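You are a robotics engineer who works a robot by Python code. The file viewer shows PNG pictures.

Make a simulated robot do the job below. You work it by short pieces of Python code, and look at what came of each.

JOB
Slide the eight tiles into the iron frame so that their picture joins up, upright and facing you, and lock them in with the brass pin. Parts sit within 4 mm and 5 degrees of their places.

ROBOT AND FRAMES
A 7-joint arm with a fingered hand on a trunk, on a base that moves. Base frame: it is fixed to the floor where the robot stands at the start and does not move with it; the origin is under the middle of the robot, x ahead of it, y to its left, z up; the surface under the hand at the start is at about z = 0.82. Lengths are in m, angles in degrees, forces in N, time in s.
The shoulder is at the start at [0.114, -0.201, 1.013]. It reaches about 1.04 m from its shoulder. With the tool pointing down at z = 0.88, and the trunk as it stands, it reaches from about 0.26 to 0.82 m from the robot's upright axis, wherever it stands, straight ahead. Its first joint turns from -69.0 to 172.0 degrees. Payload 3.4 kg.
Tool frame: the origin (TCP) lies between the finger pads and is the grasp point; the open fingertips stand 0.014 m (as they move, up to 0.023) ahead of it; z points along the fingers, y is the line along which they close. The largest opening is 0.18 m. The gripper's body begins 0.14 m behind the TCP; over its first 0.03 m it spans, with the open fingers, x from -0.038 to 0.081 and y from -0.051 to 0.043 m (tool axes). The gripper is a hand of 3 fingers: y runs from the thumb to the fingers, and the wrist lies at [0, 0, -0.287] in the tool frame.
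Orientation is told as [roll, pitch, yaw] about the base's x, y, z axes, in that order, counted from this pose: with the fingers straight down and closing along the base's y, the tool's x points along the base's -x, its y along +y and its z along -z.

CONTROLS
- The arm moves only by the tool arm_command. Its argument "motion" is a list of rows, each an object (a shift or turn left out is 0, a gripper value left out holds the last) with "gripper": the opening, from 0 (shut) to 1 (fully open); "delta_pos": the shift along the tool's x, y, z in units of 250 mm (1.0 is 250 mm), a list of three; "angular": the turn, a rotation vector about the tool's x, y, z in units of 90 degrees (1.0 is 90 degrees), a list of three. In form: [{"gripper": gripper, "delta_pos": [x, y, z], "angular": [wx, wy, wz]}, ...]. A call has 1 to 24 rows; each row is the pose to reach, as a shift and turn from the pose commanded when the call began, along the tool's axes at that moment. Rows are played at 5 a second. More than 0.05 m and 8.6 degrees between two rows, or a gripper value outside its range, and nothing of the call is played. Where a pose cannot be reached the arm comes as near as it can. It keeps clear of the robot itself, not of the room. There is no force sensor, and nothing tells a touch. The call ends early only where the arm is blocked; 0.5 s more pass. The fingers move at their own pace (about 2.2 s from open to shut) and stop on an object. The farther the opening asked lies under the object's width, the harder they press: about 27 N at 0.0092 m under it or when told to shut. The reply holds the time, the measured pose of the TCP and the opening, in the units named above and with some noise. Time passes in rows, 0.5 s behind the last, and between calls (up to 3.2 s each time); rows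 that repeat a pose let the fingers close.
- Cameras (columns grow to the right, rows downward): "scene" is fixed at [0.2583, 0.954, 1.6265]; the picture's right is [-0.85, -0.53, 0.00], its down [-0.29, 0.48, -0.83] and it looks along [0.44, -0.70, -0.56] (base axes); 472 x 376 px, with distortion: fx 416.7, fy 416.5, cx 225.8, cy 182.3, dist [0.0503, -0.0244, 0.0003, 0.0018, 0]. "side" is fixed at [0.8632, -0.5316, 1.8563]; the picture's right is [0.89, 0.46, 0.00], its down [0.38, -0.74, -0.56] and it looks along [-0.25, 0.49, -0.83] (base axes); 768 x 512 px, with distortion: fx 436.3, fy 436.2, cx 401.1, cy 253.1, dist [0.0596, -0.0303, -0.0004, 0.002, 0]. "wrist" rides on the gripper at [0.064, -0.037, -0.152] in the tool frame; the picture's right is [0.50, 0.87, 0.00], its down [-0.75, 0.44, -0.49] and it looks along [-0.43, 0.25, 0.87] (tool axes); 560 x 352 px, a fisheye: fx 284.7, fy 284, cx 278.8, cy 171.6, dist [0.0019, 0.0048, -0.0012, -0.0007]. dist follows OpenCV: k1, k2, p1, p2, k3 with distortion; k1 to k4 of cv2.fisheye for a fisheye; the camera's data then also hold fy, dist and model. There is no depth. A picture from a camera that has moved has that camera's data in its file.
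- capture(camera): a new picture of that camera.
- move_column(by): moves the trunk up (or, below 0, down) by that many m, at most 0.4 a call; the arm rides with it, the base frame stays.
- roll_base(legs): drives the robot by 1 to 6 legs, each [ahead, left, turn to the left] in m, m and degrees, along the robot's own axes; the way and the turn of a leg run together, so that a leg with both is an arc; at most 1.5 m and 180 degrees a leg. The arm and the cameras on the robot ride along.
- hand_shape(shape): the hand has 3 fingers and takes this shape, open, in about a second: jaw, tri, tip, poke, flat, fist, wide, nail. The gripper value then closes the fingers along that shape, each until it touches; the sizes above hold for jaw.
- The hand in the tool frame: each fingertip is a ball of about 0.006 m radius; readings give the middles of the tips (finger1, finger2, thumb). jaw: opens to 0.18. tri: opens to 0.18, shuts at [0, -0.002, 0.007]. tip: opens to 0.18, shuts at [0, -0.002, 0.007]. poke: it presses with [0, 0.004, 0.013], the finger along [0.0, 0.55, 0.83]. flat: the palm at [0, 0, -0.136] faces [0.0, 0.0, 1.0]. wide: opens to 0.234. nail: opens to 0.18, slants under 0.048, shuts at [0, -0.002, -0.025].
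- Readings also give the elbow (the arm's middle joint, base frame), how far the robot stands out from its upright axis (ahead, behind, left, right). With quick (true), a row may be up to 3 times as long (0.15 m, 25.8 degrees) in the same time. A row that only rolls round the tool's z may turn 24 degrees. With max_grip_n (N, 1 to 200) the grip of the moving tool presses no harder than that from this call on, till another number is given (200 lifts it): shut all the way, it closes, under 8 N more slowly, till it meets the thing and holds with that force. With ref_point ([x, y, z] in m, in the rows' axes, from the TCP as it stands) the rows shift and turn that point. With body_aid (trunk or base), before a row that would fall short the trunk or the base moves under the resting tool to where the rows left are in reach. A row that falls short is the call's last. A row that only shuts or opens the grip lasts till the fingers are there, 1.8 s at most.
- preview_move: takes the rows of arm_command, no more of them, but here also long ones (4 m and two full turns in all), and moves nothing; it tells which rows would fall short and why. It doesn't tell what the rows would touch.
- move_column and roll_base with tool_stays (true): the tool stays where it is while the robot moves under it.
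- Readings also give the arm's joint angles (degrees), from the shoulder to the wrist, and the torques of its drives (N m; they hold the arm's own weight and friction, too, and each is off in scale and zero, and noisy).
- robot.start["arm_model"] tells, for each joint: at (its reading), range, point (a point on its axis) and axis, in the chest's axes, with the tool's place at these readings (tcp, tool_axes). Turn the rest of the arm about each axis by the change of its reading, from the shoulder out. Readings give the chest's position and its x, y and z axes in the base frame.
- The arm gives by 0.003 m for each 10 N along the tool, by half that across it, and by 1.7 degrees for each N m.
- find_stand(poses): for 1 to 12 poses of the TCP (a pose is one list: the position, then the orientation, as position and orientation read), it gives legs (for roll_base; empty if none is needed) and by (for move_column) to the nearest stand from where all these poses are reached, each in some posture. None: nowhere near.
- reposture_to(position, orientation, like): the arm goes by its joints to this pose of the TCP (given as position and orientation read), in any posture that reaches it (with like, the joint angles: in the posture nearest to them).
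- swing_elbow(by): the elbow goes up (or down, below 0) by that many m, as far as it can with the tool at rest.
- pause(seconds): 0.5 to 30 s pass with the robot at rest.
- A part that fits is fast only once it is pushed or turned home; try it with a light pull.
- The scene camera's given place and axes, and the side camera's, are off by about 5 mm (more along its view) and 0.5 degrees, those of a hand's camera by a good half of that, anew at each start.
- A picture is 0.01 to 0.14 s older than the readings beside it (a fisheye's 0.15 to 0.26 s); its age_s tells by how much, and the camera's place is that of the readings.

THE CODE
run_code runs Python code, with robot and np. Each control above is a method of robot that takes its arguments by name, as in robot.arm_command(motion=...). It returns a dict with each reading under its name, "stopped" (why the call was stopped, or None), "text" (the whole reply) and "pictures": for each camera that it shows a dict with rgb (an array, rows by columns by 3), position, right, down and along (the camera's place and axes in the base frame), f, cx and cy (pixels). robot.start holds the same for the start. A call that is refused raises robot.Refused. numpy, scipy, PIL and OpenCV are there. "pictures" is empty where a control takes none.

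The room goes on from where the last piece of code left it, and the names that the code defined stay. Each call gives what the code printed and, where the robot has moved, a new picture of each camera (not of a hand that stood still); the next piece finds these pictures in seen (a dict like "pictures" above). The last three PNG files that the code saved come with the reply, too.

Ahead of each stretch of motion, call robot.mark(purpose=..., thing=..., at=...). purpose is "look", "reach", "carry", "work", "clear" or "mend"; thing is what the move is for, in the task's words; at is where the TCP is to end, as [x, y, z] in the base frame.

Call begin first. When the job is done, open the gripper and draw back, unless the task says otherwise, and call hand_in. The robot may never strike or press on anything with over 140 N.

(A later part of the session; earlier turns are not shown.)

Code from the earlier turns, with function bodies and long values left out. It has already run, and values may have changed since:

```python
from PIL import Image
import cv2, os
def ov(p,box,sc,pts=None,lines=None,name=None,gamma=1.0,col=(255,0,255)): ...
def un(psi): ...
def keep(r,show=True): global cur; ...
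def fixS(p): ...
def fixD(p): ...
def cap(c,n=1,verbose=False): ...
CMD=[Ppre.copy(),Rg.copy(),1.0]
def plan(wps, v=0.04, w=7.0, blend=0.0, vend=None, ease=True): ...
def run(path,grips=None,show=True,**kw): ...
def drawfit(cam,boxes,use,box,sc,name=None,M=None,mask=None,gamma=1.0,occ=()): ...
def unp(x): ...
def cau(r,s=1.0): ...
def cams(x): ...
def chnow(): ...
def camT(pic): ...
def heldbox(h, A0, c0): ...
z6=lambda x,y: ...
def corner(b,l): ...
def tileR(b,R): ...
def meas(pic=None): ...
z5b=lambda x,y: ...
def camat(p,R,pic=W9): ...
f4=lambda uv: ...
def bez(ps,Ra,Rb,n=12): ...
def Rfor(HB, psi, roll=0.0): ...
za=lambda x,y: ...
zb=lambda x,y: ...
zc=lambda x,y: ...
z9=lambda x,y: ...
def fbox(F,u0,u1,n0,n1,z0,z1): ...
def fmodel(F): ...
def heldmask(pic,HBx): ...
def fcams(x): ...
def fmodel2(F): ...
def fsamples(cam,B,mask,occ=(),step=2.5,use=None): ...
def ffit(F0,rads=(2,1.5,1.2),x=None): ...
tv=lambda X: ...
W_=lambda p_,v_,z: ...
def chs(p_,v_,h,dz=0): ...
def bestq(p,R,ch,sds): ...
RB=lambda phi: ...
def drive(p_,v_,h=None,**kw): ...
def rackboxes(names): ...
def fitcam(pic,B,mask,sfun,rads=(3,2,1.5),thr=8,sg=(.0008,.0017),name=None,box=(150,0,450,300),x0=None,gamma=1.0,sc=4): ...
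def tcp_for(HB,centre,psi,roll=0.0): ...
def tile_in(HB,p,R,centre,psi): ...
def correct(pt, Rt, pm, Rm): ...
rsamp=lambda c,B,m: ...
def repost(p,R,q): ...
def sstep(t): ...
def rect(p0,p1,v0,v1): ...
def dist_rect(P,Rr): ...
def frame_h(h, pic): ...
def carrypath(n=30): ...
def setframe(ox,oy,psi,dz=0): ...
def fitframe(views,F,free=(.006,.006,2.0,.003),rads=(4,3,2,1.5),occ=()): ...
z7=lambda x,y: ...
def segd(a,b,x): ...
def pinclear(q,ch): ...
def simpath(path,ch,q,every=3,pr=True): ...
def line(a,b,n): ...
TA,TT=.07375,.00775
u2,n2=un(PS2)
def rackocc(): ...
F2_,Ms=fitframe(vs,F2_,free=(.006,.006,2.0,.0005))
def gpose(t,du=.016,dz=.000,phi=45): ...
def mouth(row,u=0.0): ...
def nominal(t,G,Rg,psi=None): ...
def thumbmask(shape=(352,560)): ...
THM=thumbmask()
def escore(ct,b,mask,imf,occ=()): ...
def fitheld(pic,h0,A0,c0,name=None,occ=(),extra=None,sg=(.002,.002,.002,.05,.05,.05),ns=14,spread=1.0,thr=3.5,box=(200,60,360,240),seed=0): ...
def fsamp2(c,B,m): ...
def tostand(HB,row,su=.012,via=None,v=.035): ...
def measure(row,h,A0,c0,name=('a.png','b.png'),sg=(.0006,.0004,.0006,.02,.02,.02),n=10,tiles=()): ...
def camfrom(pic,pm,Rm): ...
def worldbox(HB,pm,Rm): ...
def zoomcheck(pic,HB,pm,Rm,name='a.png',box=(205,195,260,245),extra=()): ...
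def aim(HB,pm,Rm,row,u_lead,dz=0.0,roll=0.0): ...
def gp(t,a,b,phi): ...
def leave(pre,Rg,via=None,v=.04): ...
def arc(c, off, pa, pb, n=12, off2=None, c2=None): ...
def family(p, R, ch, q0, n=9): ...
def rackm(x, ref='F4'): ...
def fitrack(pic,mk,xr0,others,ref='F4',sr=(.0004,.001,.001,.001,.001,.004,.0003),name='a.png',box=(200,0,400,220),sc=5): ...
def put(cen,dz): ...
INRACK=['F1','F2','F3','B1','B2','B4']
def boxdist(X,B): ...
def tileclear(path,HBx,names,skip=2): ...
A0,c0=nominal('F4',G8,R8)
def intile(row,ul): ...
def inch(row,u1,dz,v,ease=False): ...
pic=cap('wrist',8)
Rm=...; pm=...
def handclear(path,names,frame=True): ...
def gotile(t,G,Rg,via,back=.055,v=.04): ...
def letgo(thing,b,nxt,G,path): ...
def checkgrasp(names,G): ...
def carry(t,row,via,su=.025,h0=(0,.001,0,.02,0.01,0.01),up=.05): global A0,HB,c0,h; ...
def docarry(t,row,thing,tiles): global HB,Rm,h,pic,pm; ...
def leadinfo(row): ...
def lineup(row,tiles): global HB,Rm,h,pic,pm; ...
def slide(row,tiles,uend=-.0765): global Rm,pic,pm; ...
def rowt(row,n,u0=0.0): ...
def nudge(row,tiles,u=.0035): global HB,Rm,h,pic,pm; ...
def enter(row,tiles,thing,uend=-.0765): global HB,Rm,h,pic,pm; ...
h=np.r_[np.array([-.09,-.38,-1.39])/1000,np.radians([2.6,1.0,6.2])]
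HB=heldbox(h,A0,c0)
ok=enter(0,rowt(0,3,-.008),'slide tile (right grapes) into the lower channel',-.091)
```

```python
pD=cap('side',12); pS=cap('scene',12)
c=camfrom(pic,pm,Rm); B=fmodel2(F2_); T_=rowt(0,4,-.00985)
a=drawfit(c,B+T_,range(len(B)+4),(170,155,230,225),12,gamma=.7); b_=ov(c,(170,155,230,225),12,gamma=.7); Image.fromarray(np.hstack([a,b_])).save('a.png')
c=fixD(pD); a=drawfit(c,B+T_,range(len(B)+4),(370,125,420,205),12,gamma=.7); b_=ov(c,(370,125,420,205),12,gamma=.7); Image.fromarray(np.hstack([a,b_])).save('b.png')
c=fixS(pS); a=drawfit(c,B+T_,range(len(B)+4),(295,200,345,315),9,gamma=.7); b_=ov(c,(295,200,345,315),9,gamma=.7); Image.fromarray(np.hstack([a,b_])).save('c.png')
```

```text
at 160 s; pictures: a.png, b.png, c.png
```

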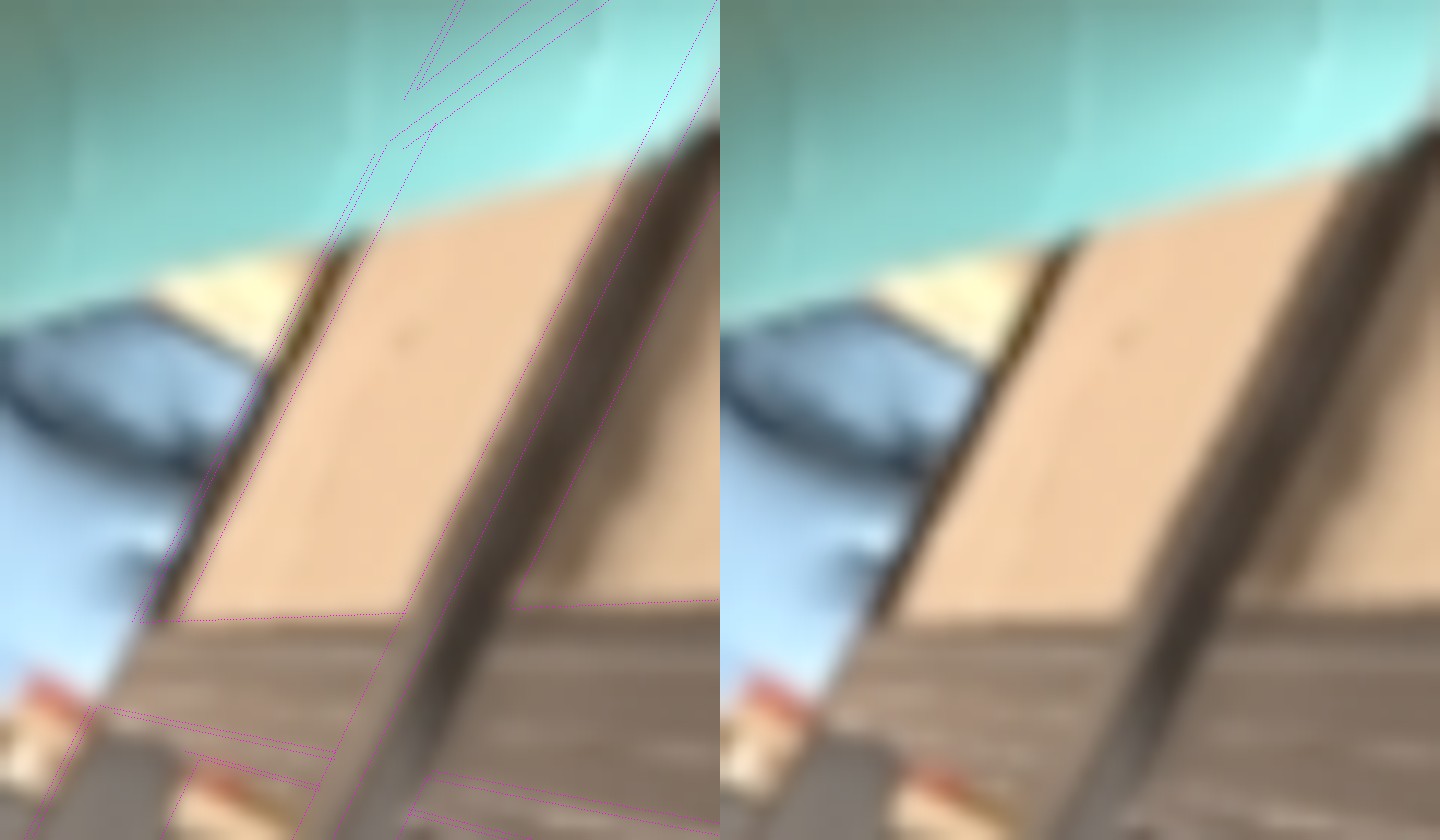

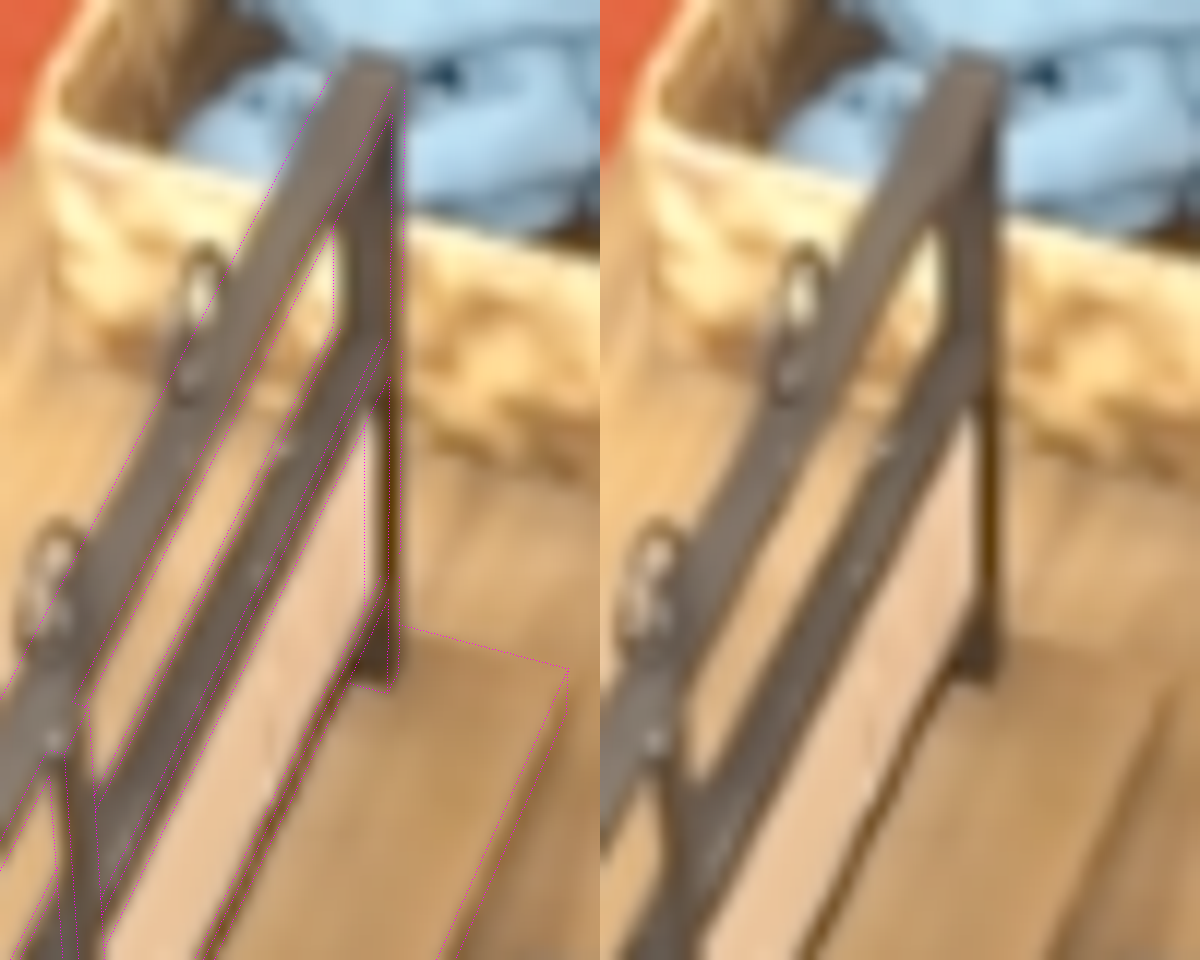

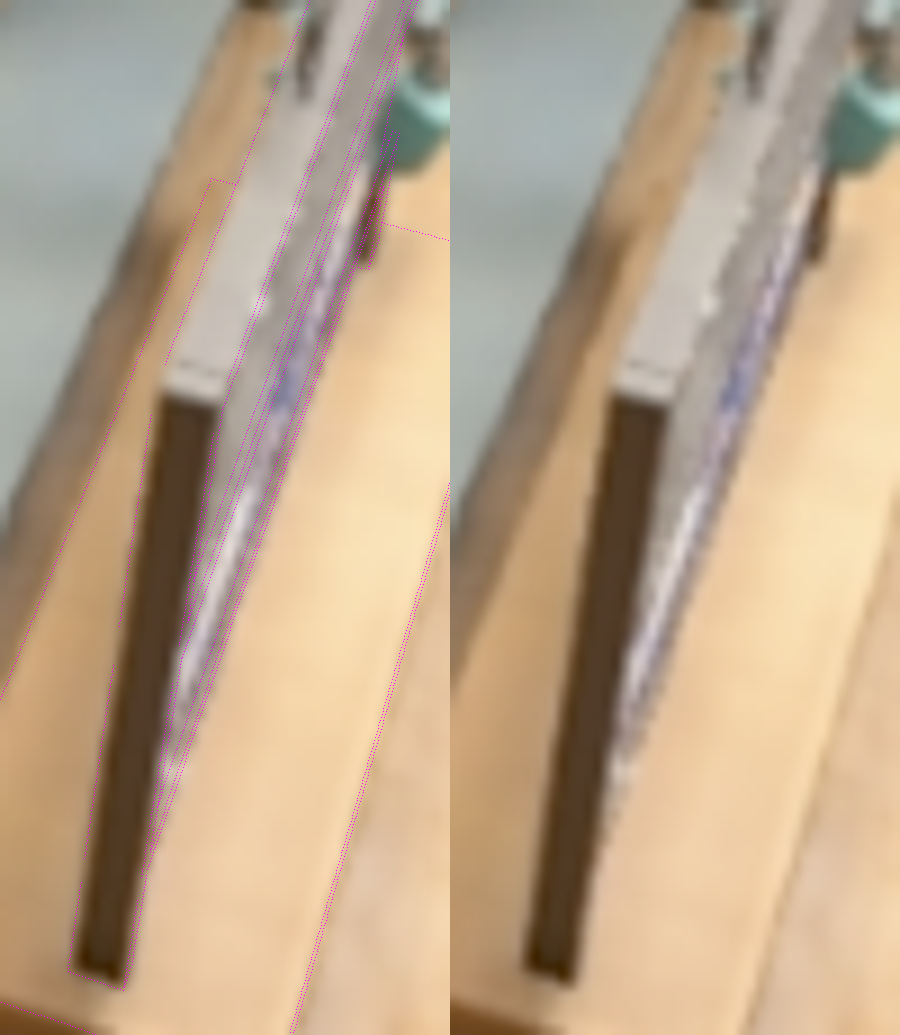

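```python
def framefit(row,tiles,name='c.png'):
    global pic,pm,Rm
    pic=cap('wrist',10)
    pm,Rm,c=fitcam(pic,fmodel2(F2_),heldmask(pic,HB),lambda c,B,m:fsamples(c,B,m,step=1.0,occ=tiles),rads=(3,2.5,2,1.5,1.2),thr=6,name=name,box=(150,0,360,340),gamma=.7,sc=3,sg=(.0015,.002))
    print(tile_in(HB,pm,Rm,mouth(row,TA/2),F2_['psi']),'| true-cmd',np.round((pm-CMD[0])*1000,1))
    return c
pD0=pD; pS0=pS
uu,nn=un(F2_['psi']); p0=CMD[0].copy()
r=run([(p0-uu*d,CMD[1].copy()) for d in(.003,.006,.008,.010)],0.0)
c=framefit(0,rowt(0,4,-.018))
T_=worldbox(HB,pm,Rm)
drawfit(c,fmodel2(F2_)[:14]+[T_],range(15),(230,60,350,250),6,'a.png',gamma=.7)
pD=cap('side',12); pS=cap('scene',12)
Image.fromarray(np.hstack([ov(pS0,(280,280,340,330),10),ov(pS,(280,280,340,330),10)])).save('b.png')
def shift(a,b,box):
    A=a['f32'][box[1]:box[3],box[0]:box[2]].mean(2); B_=b['f32'][box[1]:box[3],box[0]:box[2]].mean(2)
    M=np.eye(2,3,dtype=np.float32); cv2.findTransformECC(A,B_,M,cv2.MOTION_TRANSLATION,(3,100,1e-6),None,1); return np.round(M[:,2],2)
print(shift(pS0,pS,(292,295,312,315)),shift(pD0,pD,(385,125,410,150)))
```

```text
t 161.7 pos [0.4652, 0.0405, 0.9148] ori [-3.4, -45.6, 105.7] gap 0.0096 err mm [ 0.1 -1.7 -1. ] q [62.4, 62.6, -76.1, 97.0, -89.8, 35.7, 65.7]
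cam n 586 med 0.13 corr [-0.01 -3.35  1.11  0.31 -1.93 -2.43] sd [0.09 0.11 0.23 0.87 0.63 0.38]
centre du,dn,dz mm [-89.1   -0.42   0.66] yaw -0.34 roll -0.17 lean -0.16 | true-cmd [ 0.9 -5.5  1.6]
[-0.55  1.25] [ 0.42 -0.28]
at 162 s; pictures: scene, wrist, side, c.png, a.png, b.png
```

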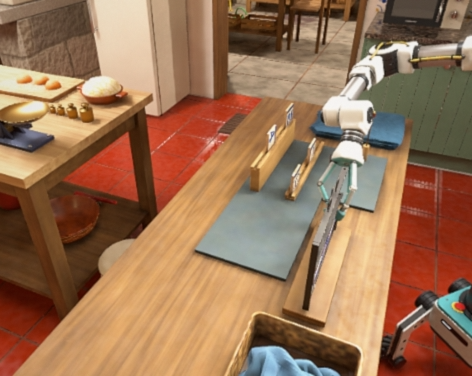

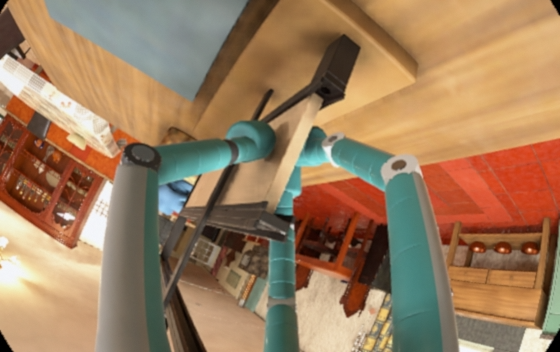

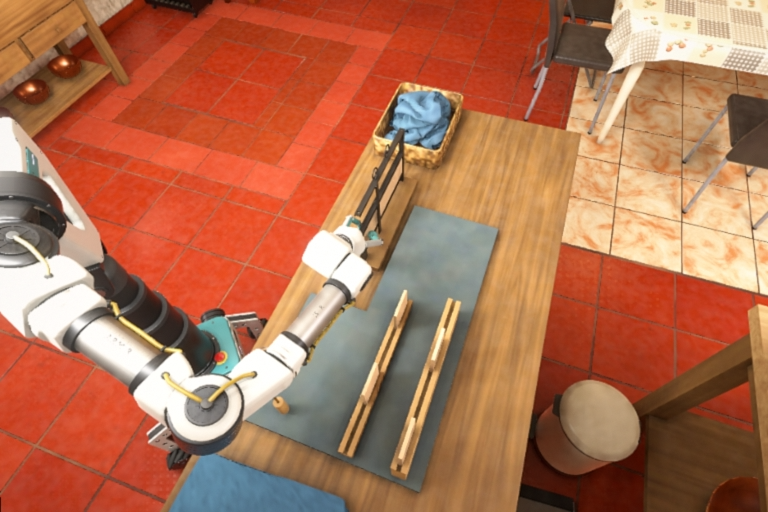

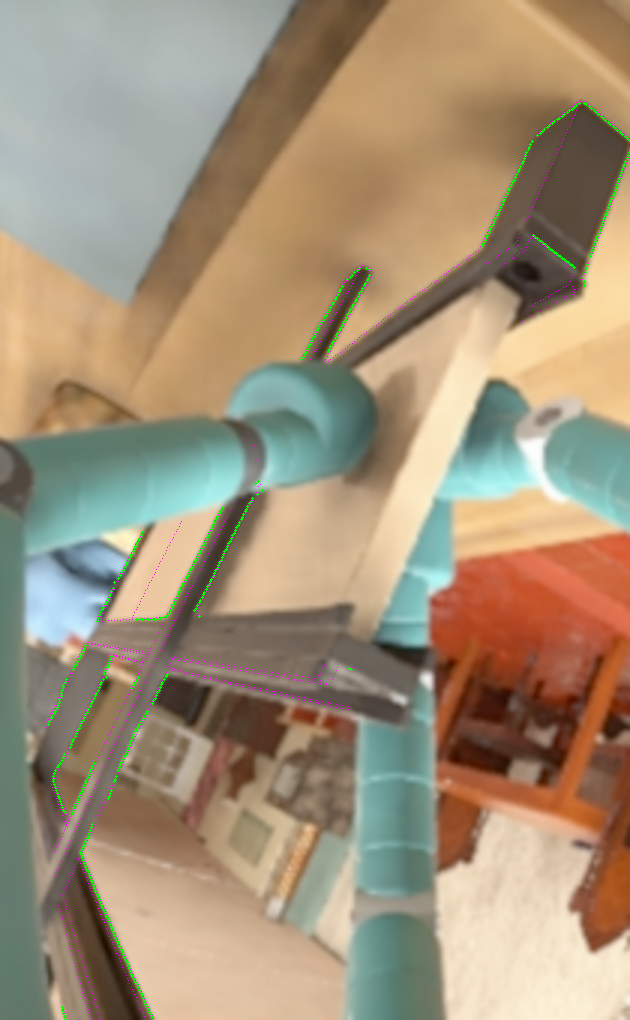

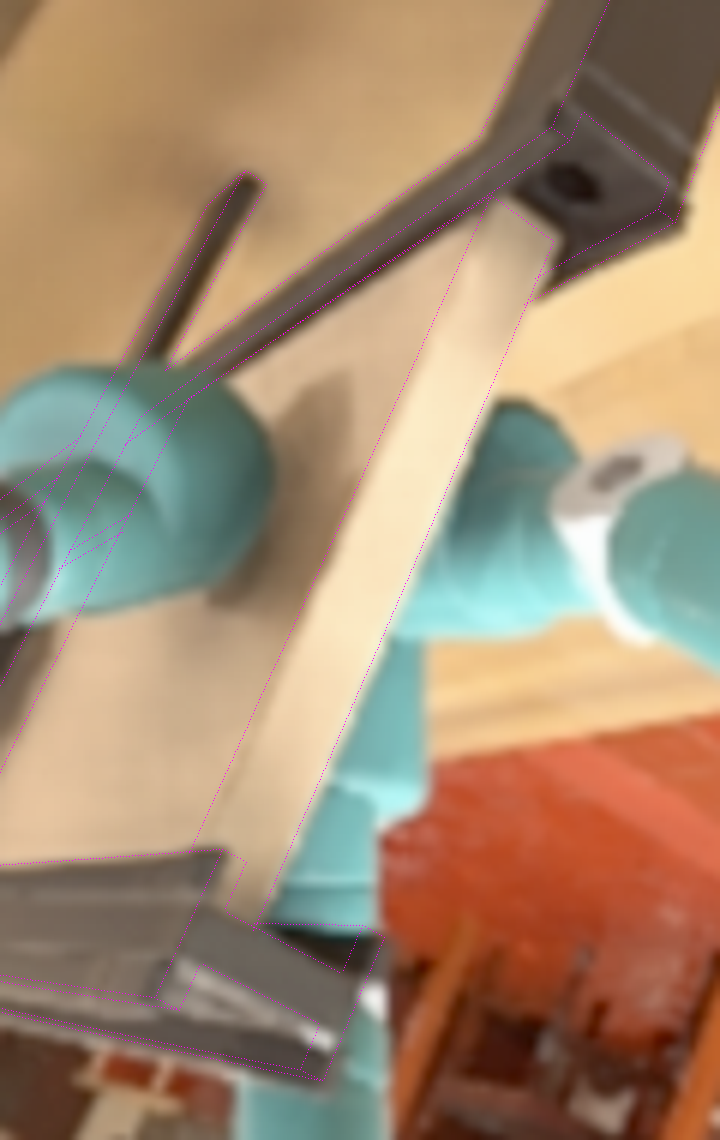

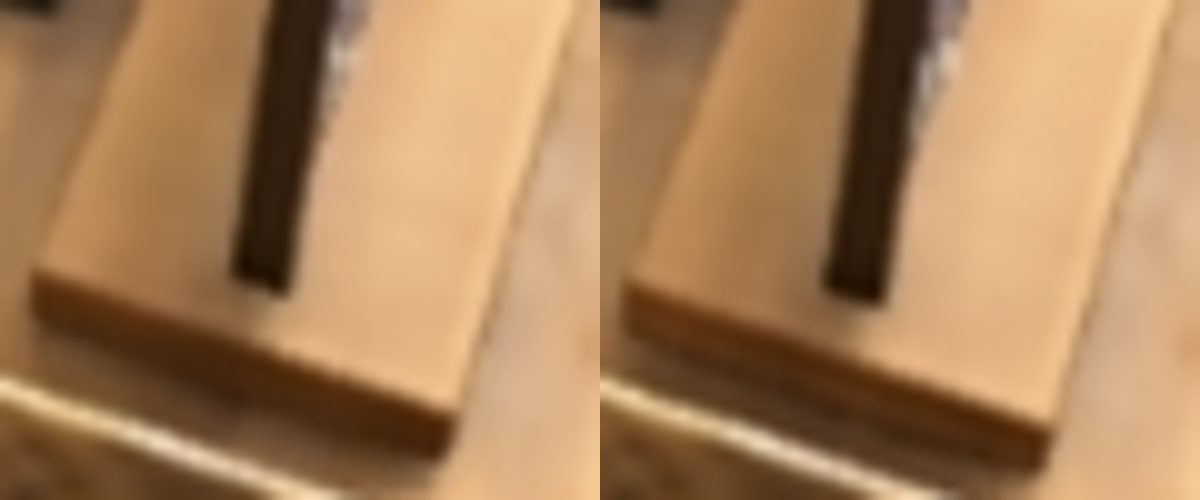

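```python
F2_old=dict(F2_); F2_['ox']-=uu[0]*.0036; F2_['oy']-=uu[1]*.0036
G,Rg=gpose('F3'); G=G+n2*.0005
path,b=gotile('F3',G,Rg,[W_(.60,-.33,1.0)],back=.065)
print(np.round([np.r_[tv(p),p[2]] for p,R in path],3))
assert handclear(path,INRACK)[2:-1].min()>=7
r=letgo('tile (right grapes) in the frame',b,"tile ('A', left)",G,path)
pF3=checkgrasp(['F3','F1'],gpose('F3')[0])
path,pt,tc,hc,w=carry('F3',1,[W_(.55,-.33,1.0),W_(.48,-.24,1.0)],su=.02,h0=(0.0003,.0002,-.001,.035,0.015,0.05),up=.045)
simpath(path,chnow(),cur['joint angles'],2)
```

```text
17 hand [11 13 24 29 56 82 72 64 68 53 31 22  9  8  9 10  7] (array([ 53.1853,  97.8059, -95.0137,  88.503 , -15.222 ,  38.9702, -16.5331]), (38, np.float64(0.055), 33))
[[ 0.467 -0.024  0.916]
 [ 0.467 -0.048  0.916]
 [ 0.467 -0.071  0.916]
 [ 0.474 -0.101  0.927]
 [ 0.488 -0.134  0.938]
 [ 0.503 -0.167  0.947]
 [ 0.519 -0.2    0.953]
 [ 0.535 -0.234  0.958]
 [ 0.551 -0.268  0.96 ]
 [ 0.567 -0.302  0.96 ]
 [ 0.582 -0.336  0.958]
 [ 0.597 -0.37   0.952]
 [ 0.612 -0.401  0.938]
 [ 0.621 -0.41   0.911]
 [ 0.622 -0.4    0.895]
 [ 0.622 -0.391  0.884]
 [ 0.622 -0.387  0.88 ]]
t 167.0 pos [0.6627, -0.3095, 0.8802] ori [0.0, -45.2, 96.9] gap 0.0341 err mm [-1.2  0.7 -0.2] q [52.5, 98.5, -94.4, 89.7, -15.1, 38.4, -16.9]
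cam n 148 med 0.23 corr [-1.13 -0.23 -0.99 -0.49  0.11  1.21] sd [0.32 0.62 0.3  1.41 1.47 0.77]
true-G (u,n,z) [ 0.7  1.7 -2.9] [-0.19 -0.03 -0.27]
14 tile [ -5   1  21  48  71  82  89 106 125 100  66  38  24  18] hand [  9  14  33  65  92 110 106 107 116 129  96  72  59  54] [ 45.  80. -52. 111. -81.  42.  63.] (30, np.float64(0.067), 31)
   [ 0.622 -0.387  0.883] [ 52.  98. -94.  89. -16.  39. -16.] m49 e0.0000 pin 0.117 [ 0.46 -0.71  1.28]
   [ 0.618 -0.384  0.91 ] [ 53. 100. -91.  91. -19.  40. -11.] m47 e0.0000 pin 0.109 [ 0.45 -0.72  1.29]
   [ 0.58  -0.347  0.956] [ 52. 104. -84. 100. -28.  38.   1.] m43 e0.0000 pin 0.075 [ 0.44 -0.73  1.31]
   [ 0.537 -0.296  0.982] [ 49. 104. -76. 109. -38.  33.  14.] m35 e0.0000 pin 0.067 [ 0.44 -0.73  1.31]
   [ 0.498 -0.238  0.997] [ 43. 100. -65. 114. -52.  31.  33.] m30 e0.0000 pin 0.091 [ 0.46 -0.71  1.3 ]
   [ 0.472 -0.172  1.   ] [ 42.  89. -54. 114. -72.  37.  55.] m30 e0.0000 pin 0.104 [ 0.49 -0.67  1.25]
   [ 0.467 -0.13   0.997] [ 45.  81. -52. 111. -81.  42.  63.] m33 e0.0000 pin 0.101 [ 0.5  -0.63  1.21]
   [ 0.467 -0.125  0.997] [ 45.  80. -52. 111. -81.  42.  63.] m33 e0.0000 pin 0.099 [ 0.5  -0.63  1.21]
at 167 s; pictures: scene, wrist, side, a.png
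```

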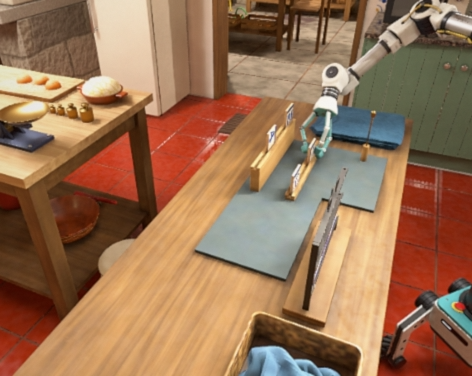

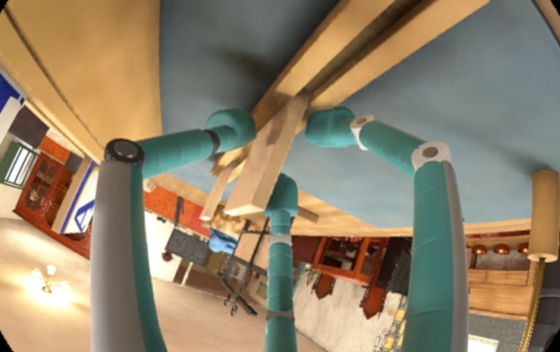

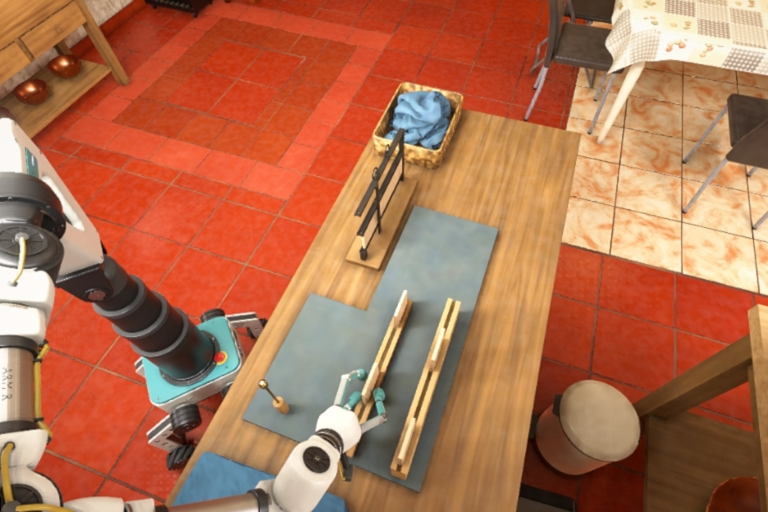

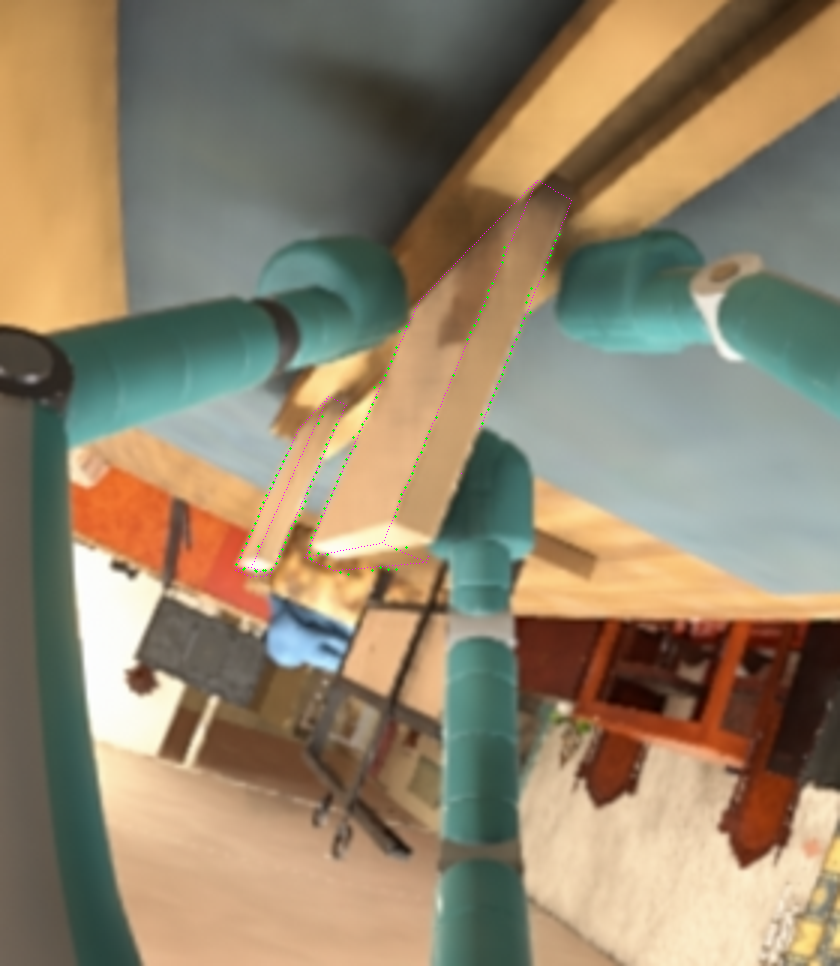

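```python
LOW=rowt(0,4,-.01535)
docarry('F3',1,"tile ('A', left) to the upper channel",LOW)
```

```text
t 171.9 pos [0.4791, -0.067, 0.9968] ori [-0.8, -45.9, 101.2] gap 0.0104 err mm [ 0.3  0.9 -0.2] q [49.5, 80.6, -57.5, 111.3, -81.4, 40.8, 63.9]
held n 399 med 0.18 shift [-0.39 -2.13 -3.83] rot [ 8.11  0.62 -1.78] scores [4.88 4.88 4.55 4.12 3.94]
held n 405 med 0.18 shift [-0.27 -2.19 -3.96] rot [ 8.13  0.64 -1.79] scores [5.05 5.05 5.05 5.04 5.04]
cam n 255 med 0.18 corr [-1.36 -0.53  0.11  1.13 -1.1  -1.  ] sd [0.28 0.31 0.38 1.27 0.8  0.64]
centre du,dn,dz mm [21.15 -2.18  2.61] yaw -1.36 roll -0.50 lean -7.56 | true-cmd [-0.4  0.4  1.1]
   lead top u 21.4 n 1.81 gap to web -1.17
   lead bot u 21.0 n -7.91 gap to web 4.69
at 172 s; pictures: scene, wrist, side, a.png, b.png
```

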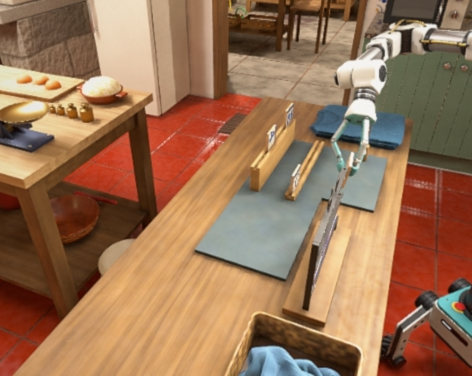

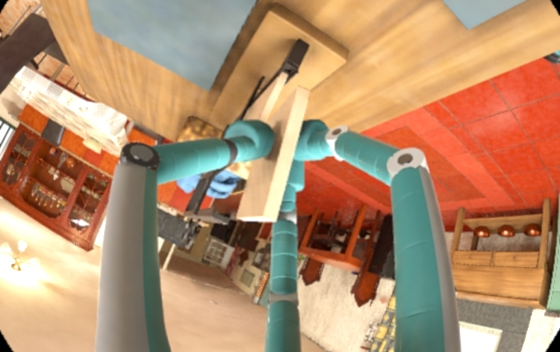

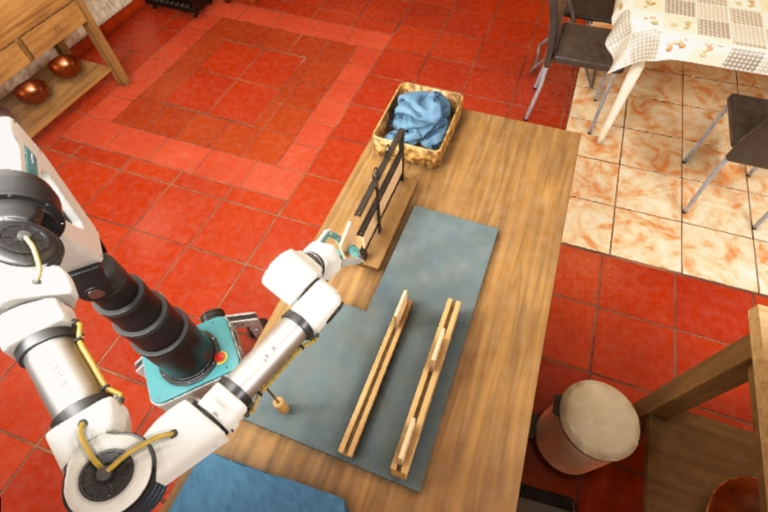

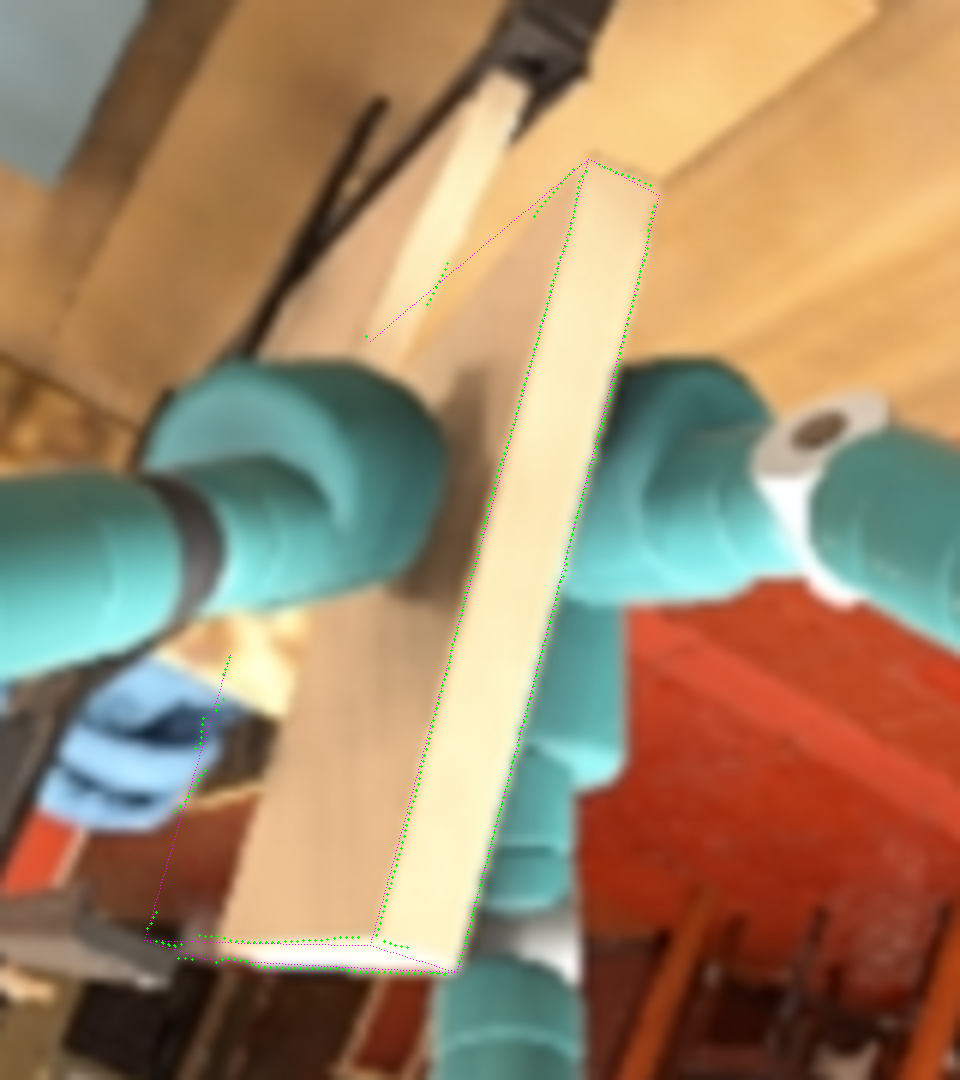

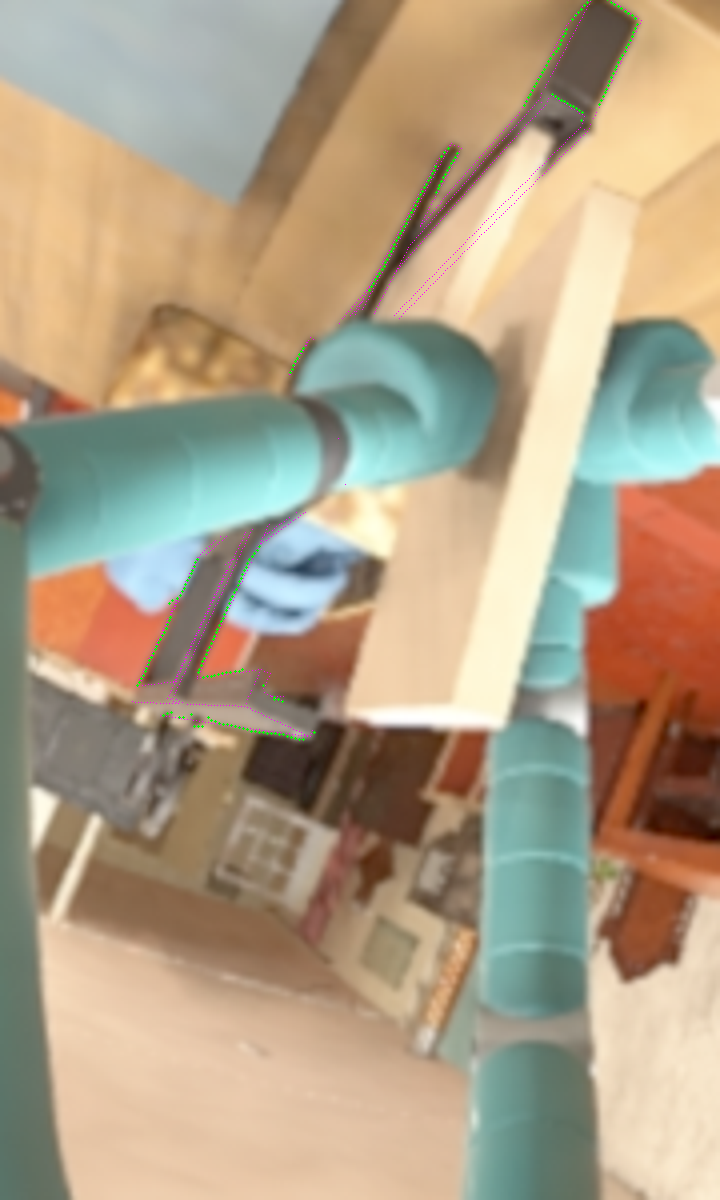

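```python
def fitwide(pic,name='c.png'):
    best=None
    for rz in(-.11,0,.11):
        h_,b_=fitheld(pic,[0,.0005,-.001,.035,.01,rz],A0,c0,ns=10,spread=1.0)
        s=escore(camT(pic),b_,THM,pic['f32'],())
        if best is None or s>best[0]: best=(s,h_,b_)
    drawfit(camT(pic),[best[2]],[0],(200,60,360,240),6,name,None,THM)
    return best[1],best[2]
h,HB=fitwide(pic)
pic,h,HB,pm,Rm=measure(1,h,A0,c0,tiles=LOW)
```

```text
held n 425 med 0.19 shift [-0.09  2.32 -1.28] rot [ 3.6   1.67 -6.5 ] scores [5.38 5.38 5.38 5.15 5.15]
held n 408 med 0.15 shift [-0.83  0.44 -1.85] rot [ 5.61  0.63 -4.11] scores [4.93 4.92 4.91 4.17 4.16]
held n 213 med 0.59 shift [-0.54  0.44 -3.9 ] rot [ 3.91 -0.16  6.25] scores [3.3  3.21 2.83 2.83 2.82]
held n 425 med 0.19 shift [-0.09  2.32 -1.25] rot [ 3.6   1.66 -6.5 ] scores [5.4 5.4 5.4 5.4 5.4]
cam n 265 med 0.19 corr [-1.34 -0.63  0.28  1.   -1.18 -1.  ] sd [0.27 0.3  0.39 1.25 0.77 0.63]
centre du,dn,dz mm [19.69  2.39  0.69] yaw 5.07 roll 1.00 lean -7.74 | true-cmd [-0.4  0.3  1.3]
   lead top u 19.6 n 10.66 gap to web 1.73
   lead bot u 20.0 n 0.65 gap to web 1.83
at 172 s; pictures: c.png, a.png, b.png
```

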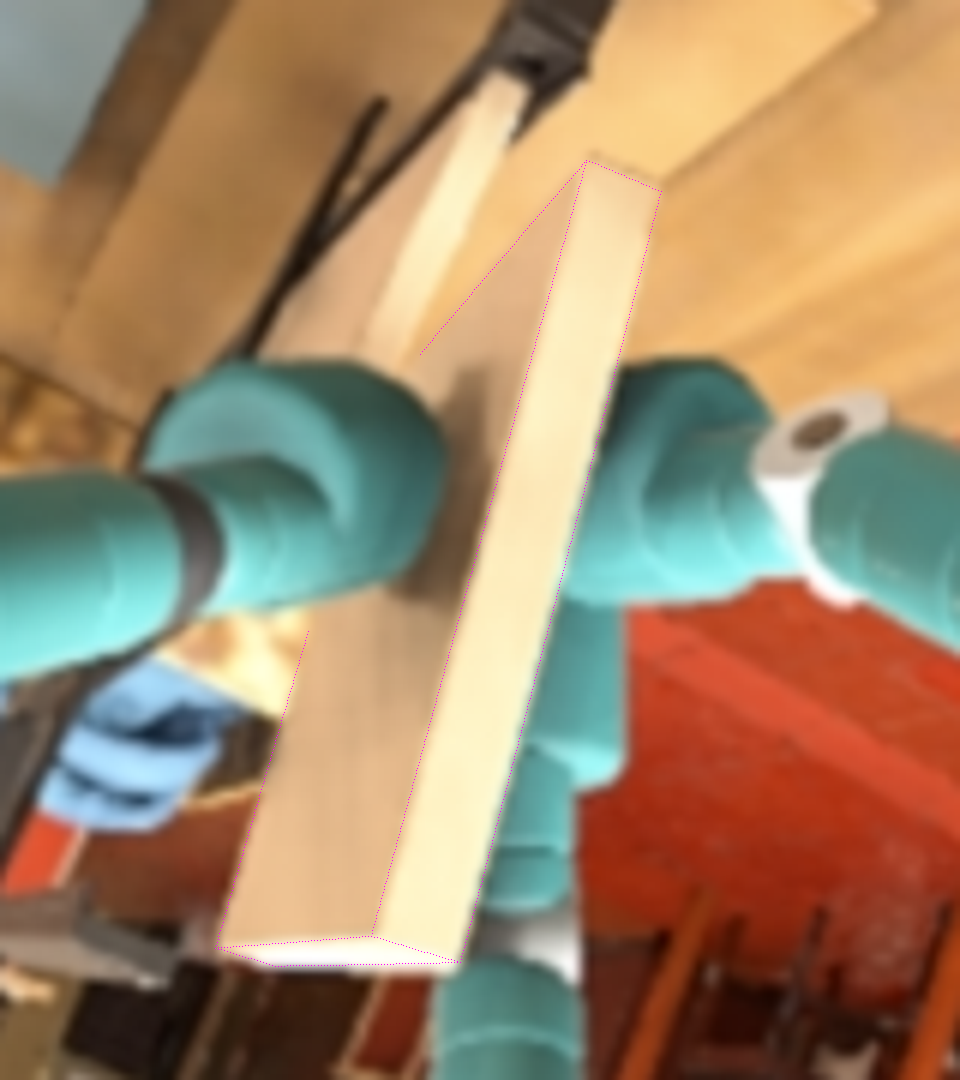

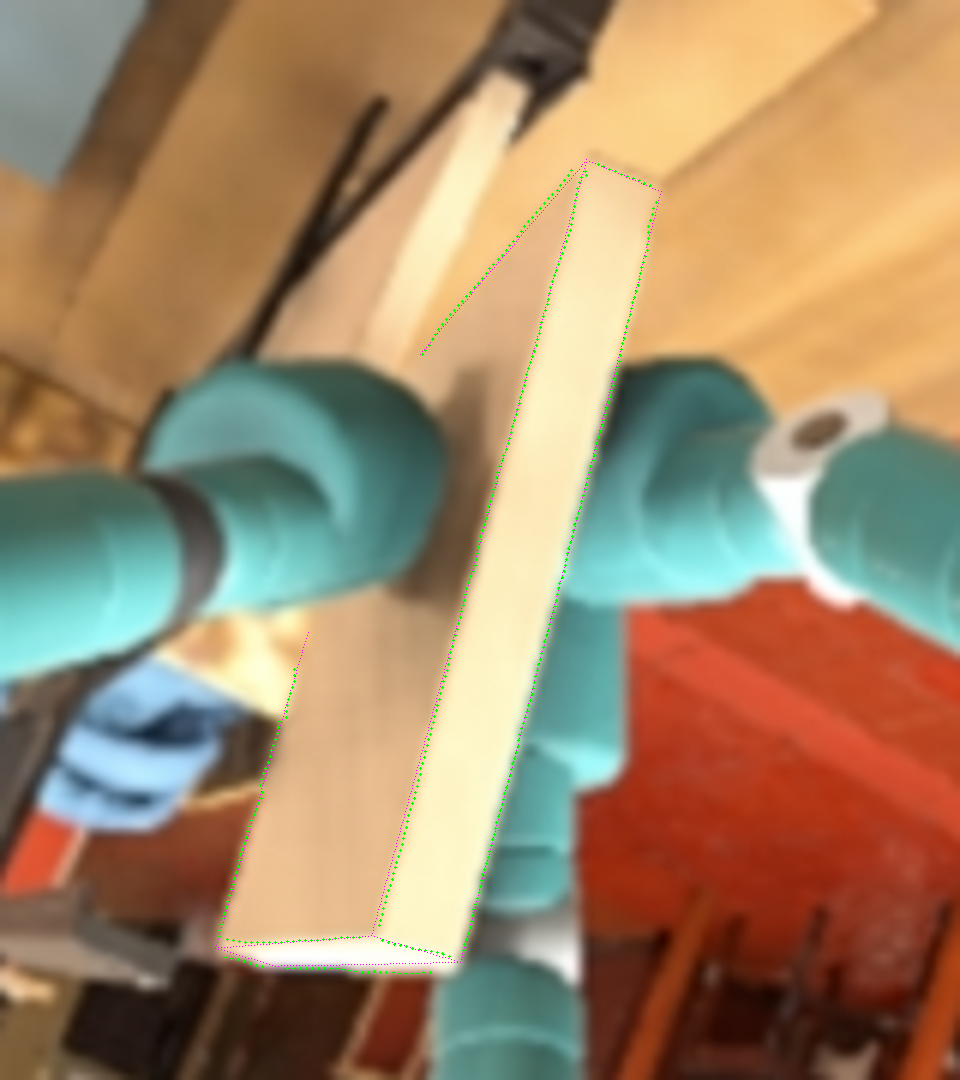

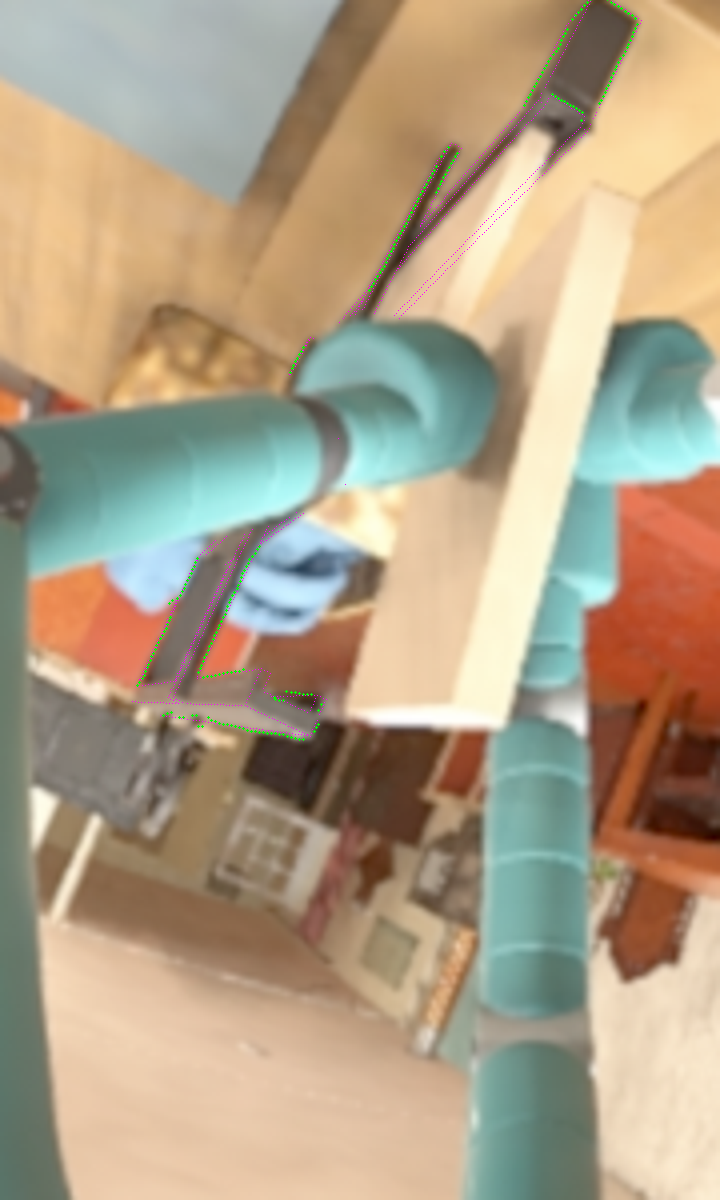

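```python
a_=aim(HB,pm,Rm,1,.011); print(simpath(plan([(a_[0],a_[1],.008)],w=3),chnow(),cur['joint angles'],pr=False))
ok=lineup(1,LOW); print(ok)
zoomcheck(pic,HB,pm,Rm,'c.png')
```

```text
(array([ 48.8369,  79.3059, -57.6998, 108.5086, -76.9395,  40.4528,  67.6258]), (34, np.float64(0.096), 40))
t 173.4 pos [0.4779, -0.0545, 0.9962] ori [10.2, -46.2, 88.6] gap 0.0104 err mm [ 0.1 -0.4  0.1] q [49.6, 78.4, -57.5, 108.9, -78.9, 41.1, 69.6]
held n 426 med 0.23 shift [ 0.03  2.29 -1.48] rot [ 3.57  1.7  -6.51] scores [5.45 5.45 5.44 5.44 5.44]
cam n 257 med 0.13 corr [-1.22 -0.17 -0.65 -0.37 -1.64 -1.12] sd [0.24 0.26 0.33 1.05 0.72 0.6 ]
centre du,dn,dz mm [ 6.47  0.57 -0.2 ] yaw 0.46 roll 0.07 lean -0.17 | true-cmd [-0.8  0.   1.2]
   lead top u 6.4 n 0.97 gap to web 1.69
   lead bot u 6.5 n 0.75 gap to web 1.19
True
at 173 s; pictures: scene, wrist, side, a.png, b.png, c.png
```

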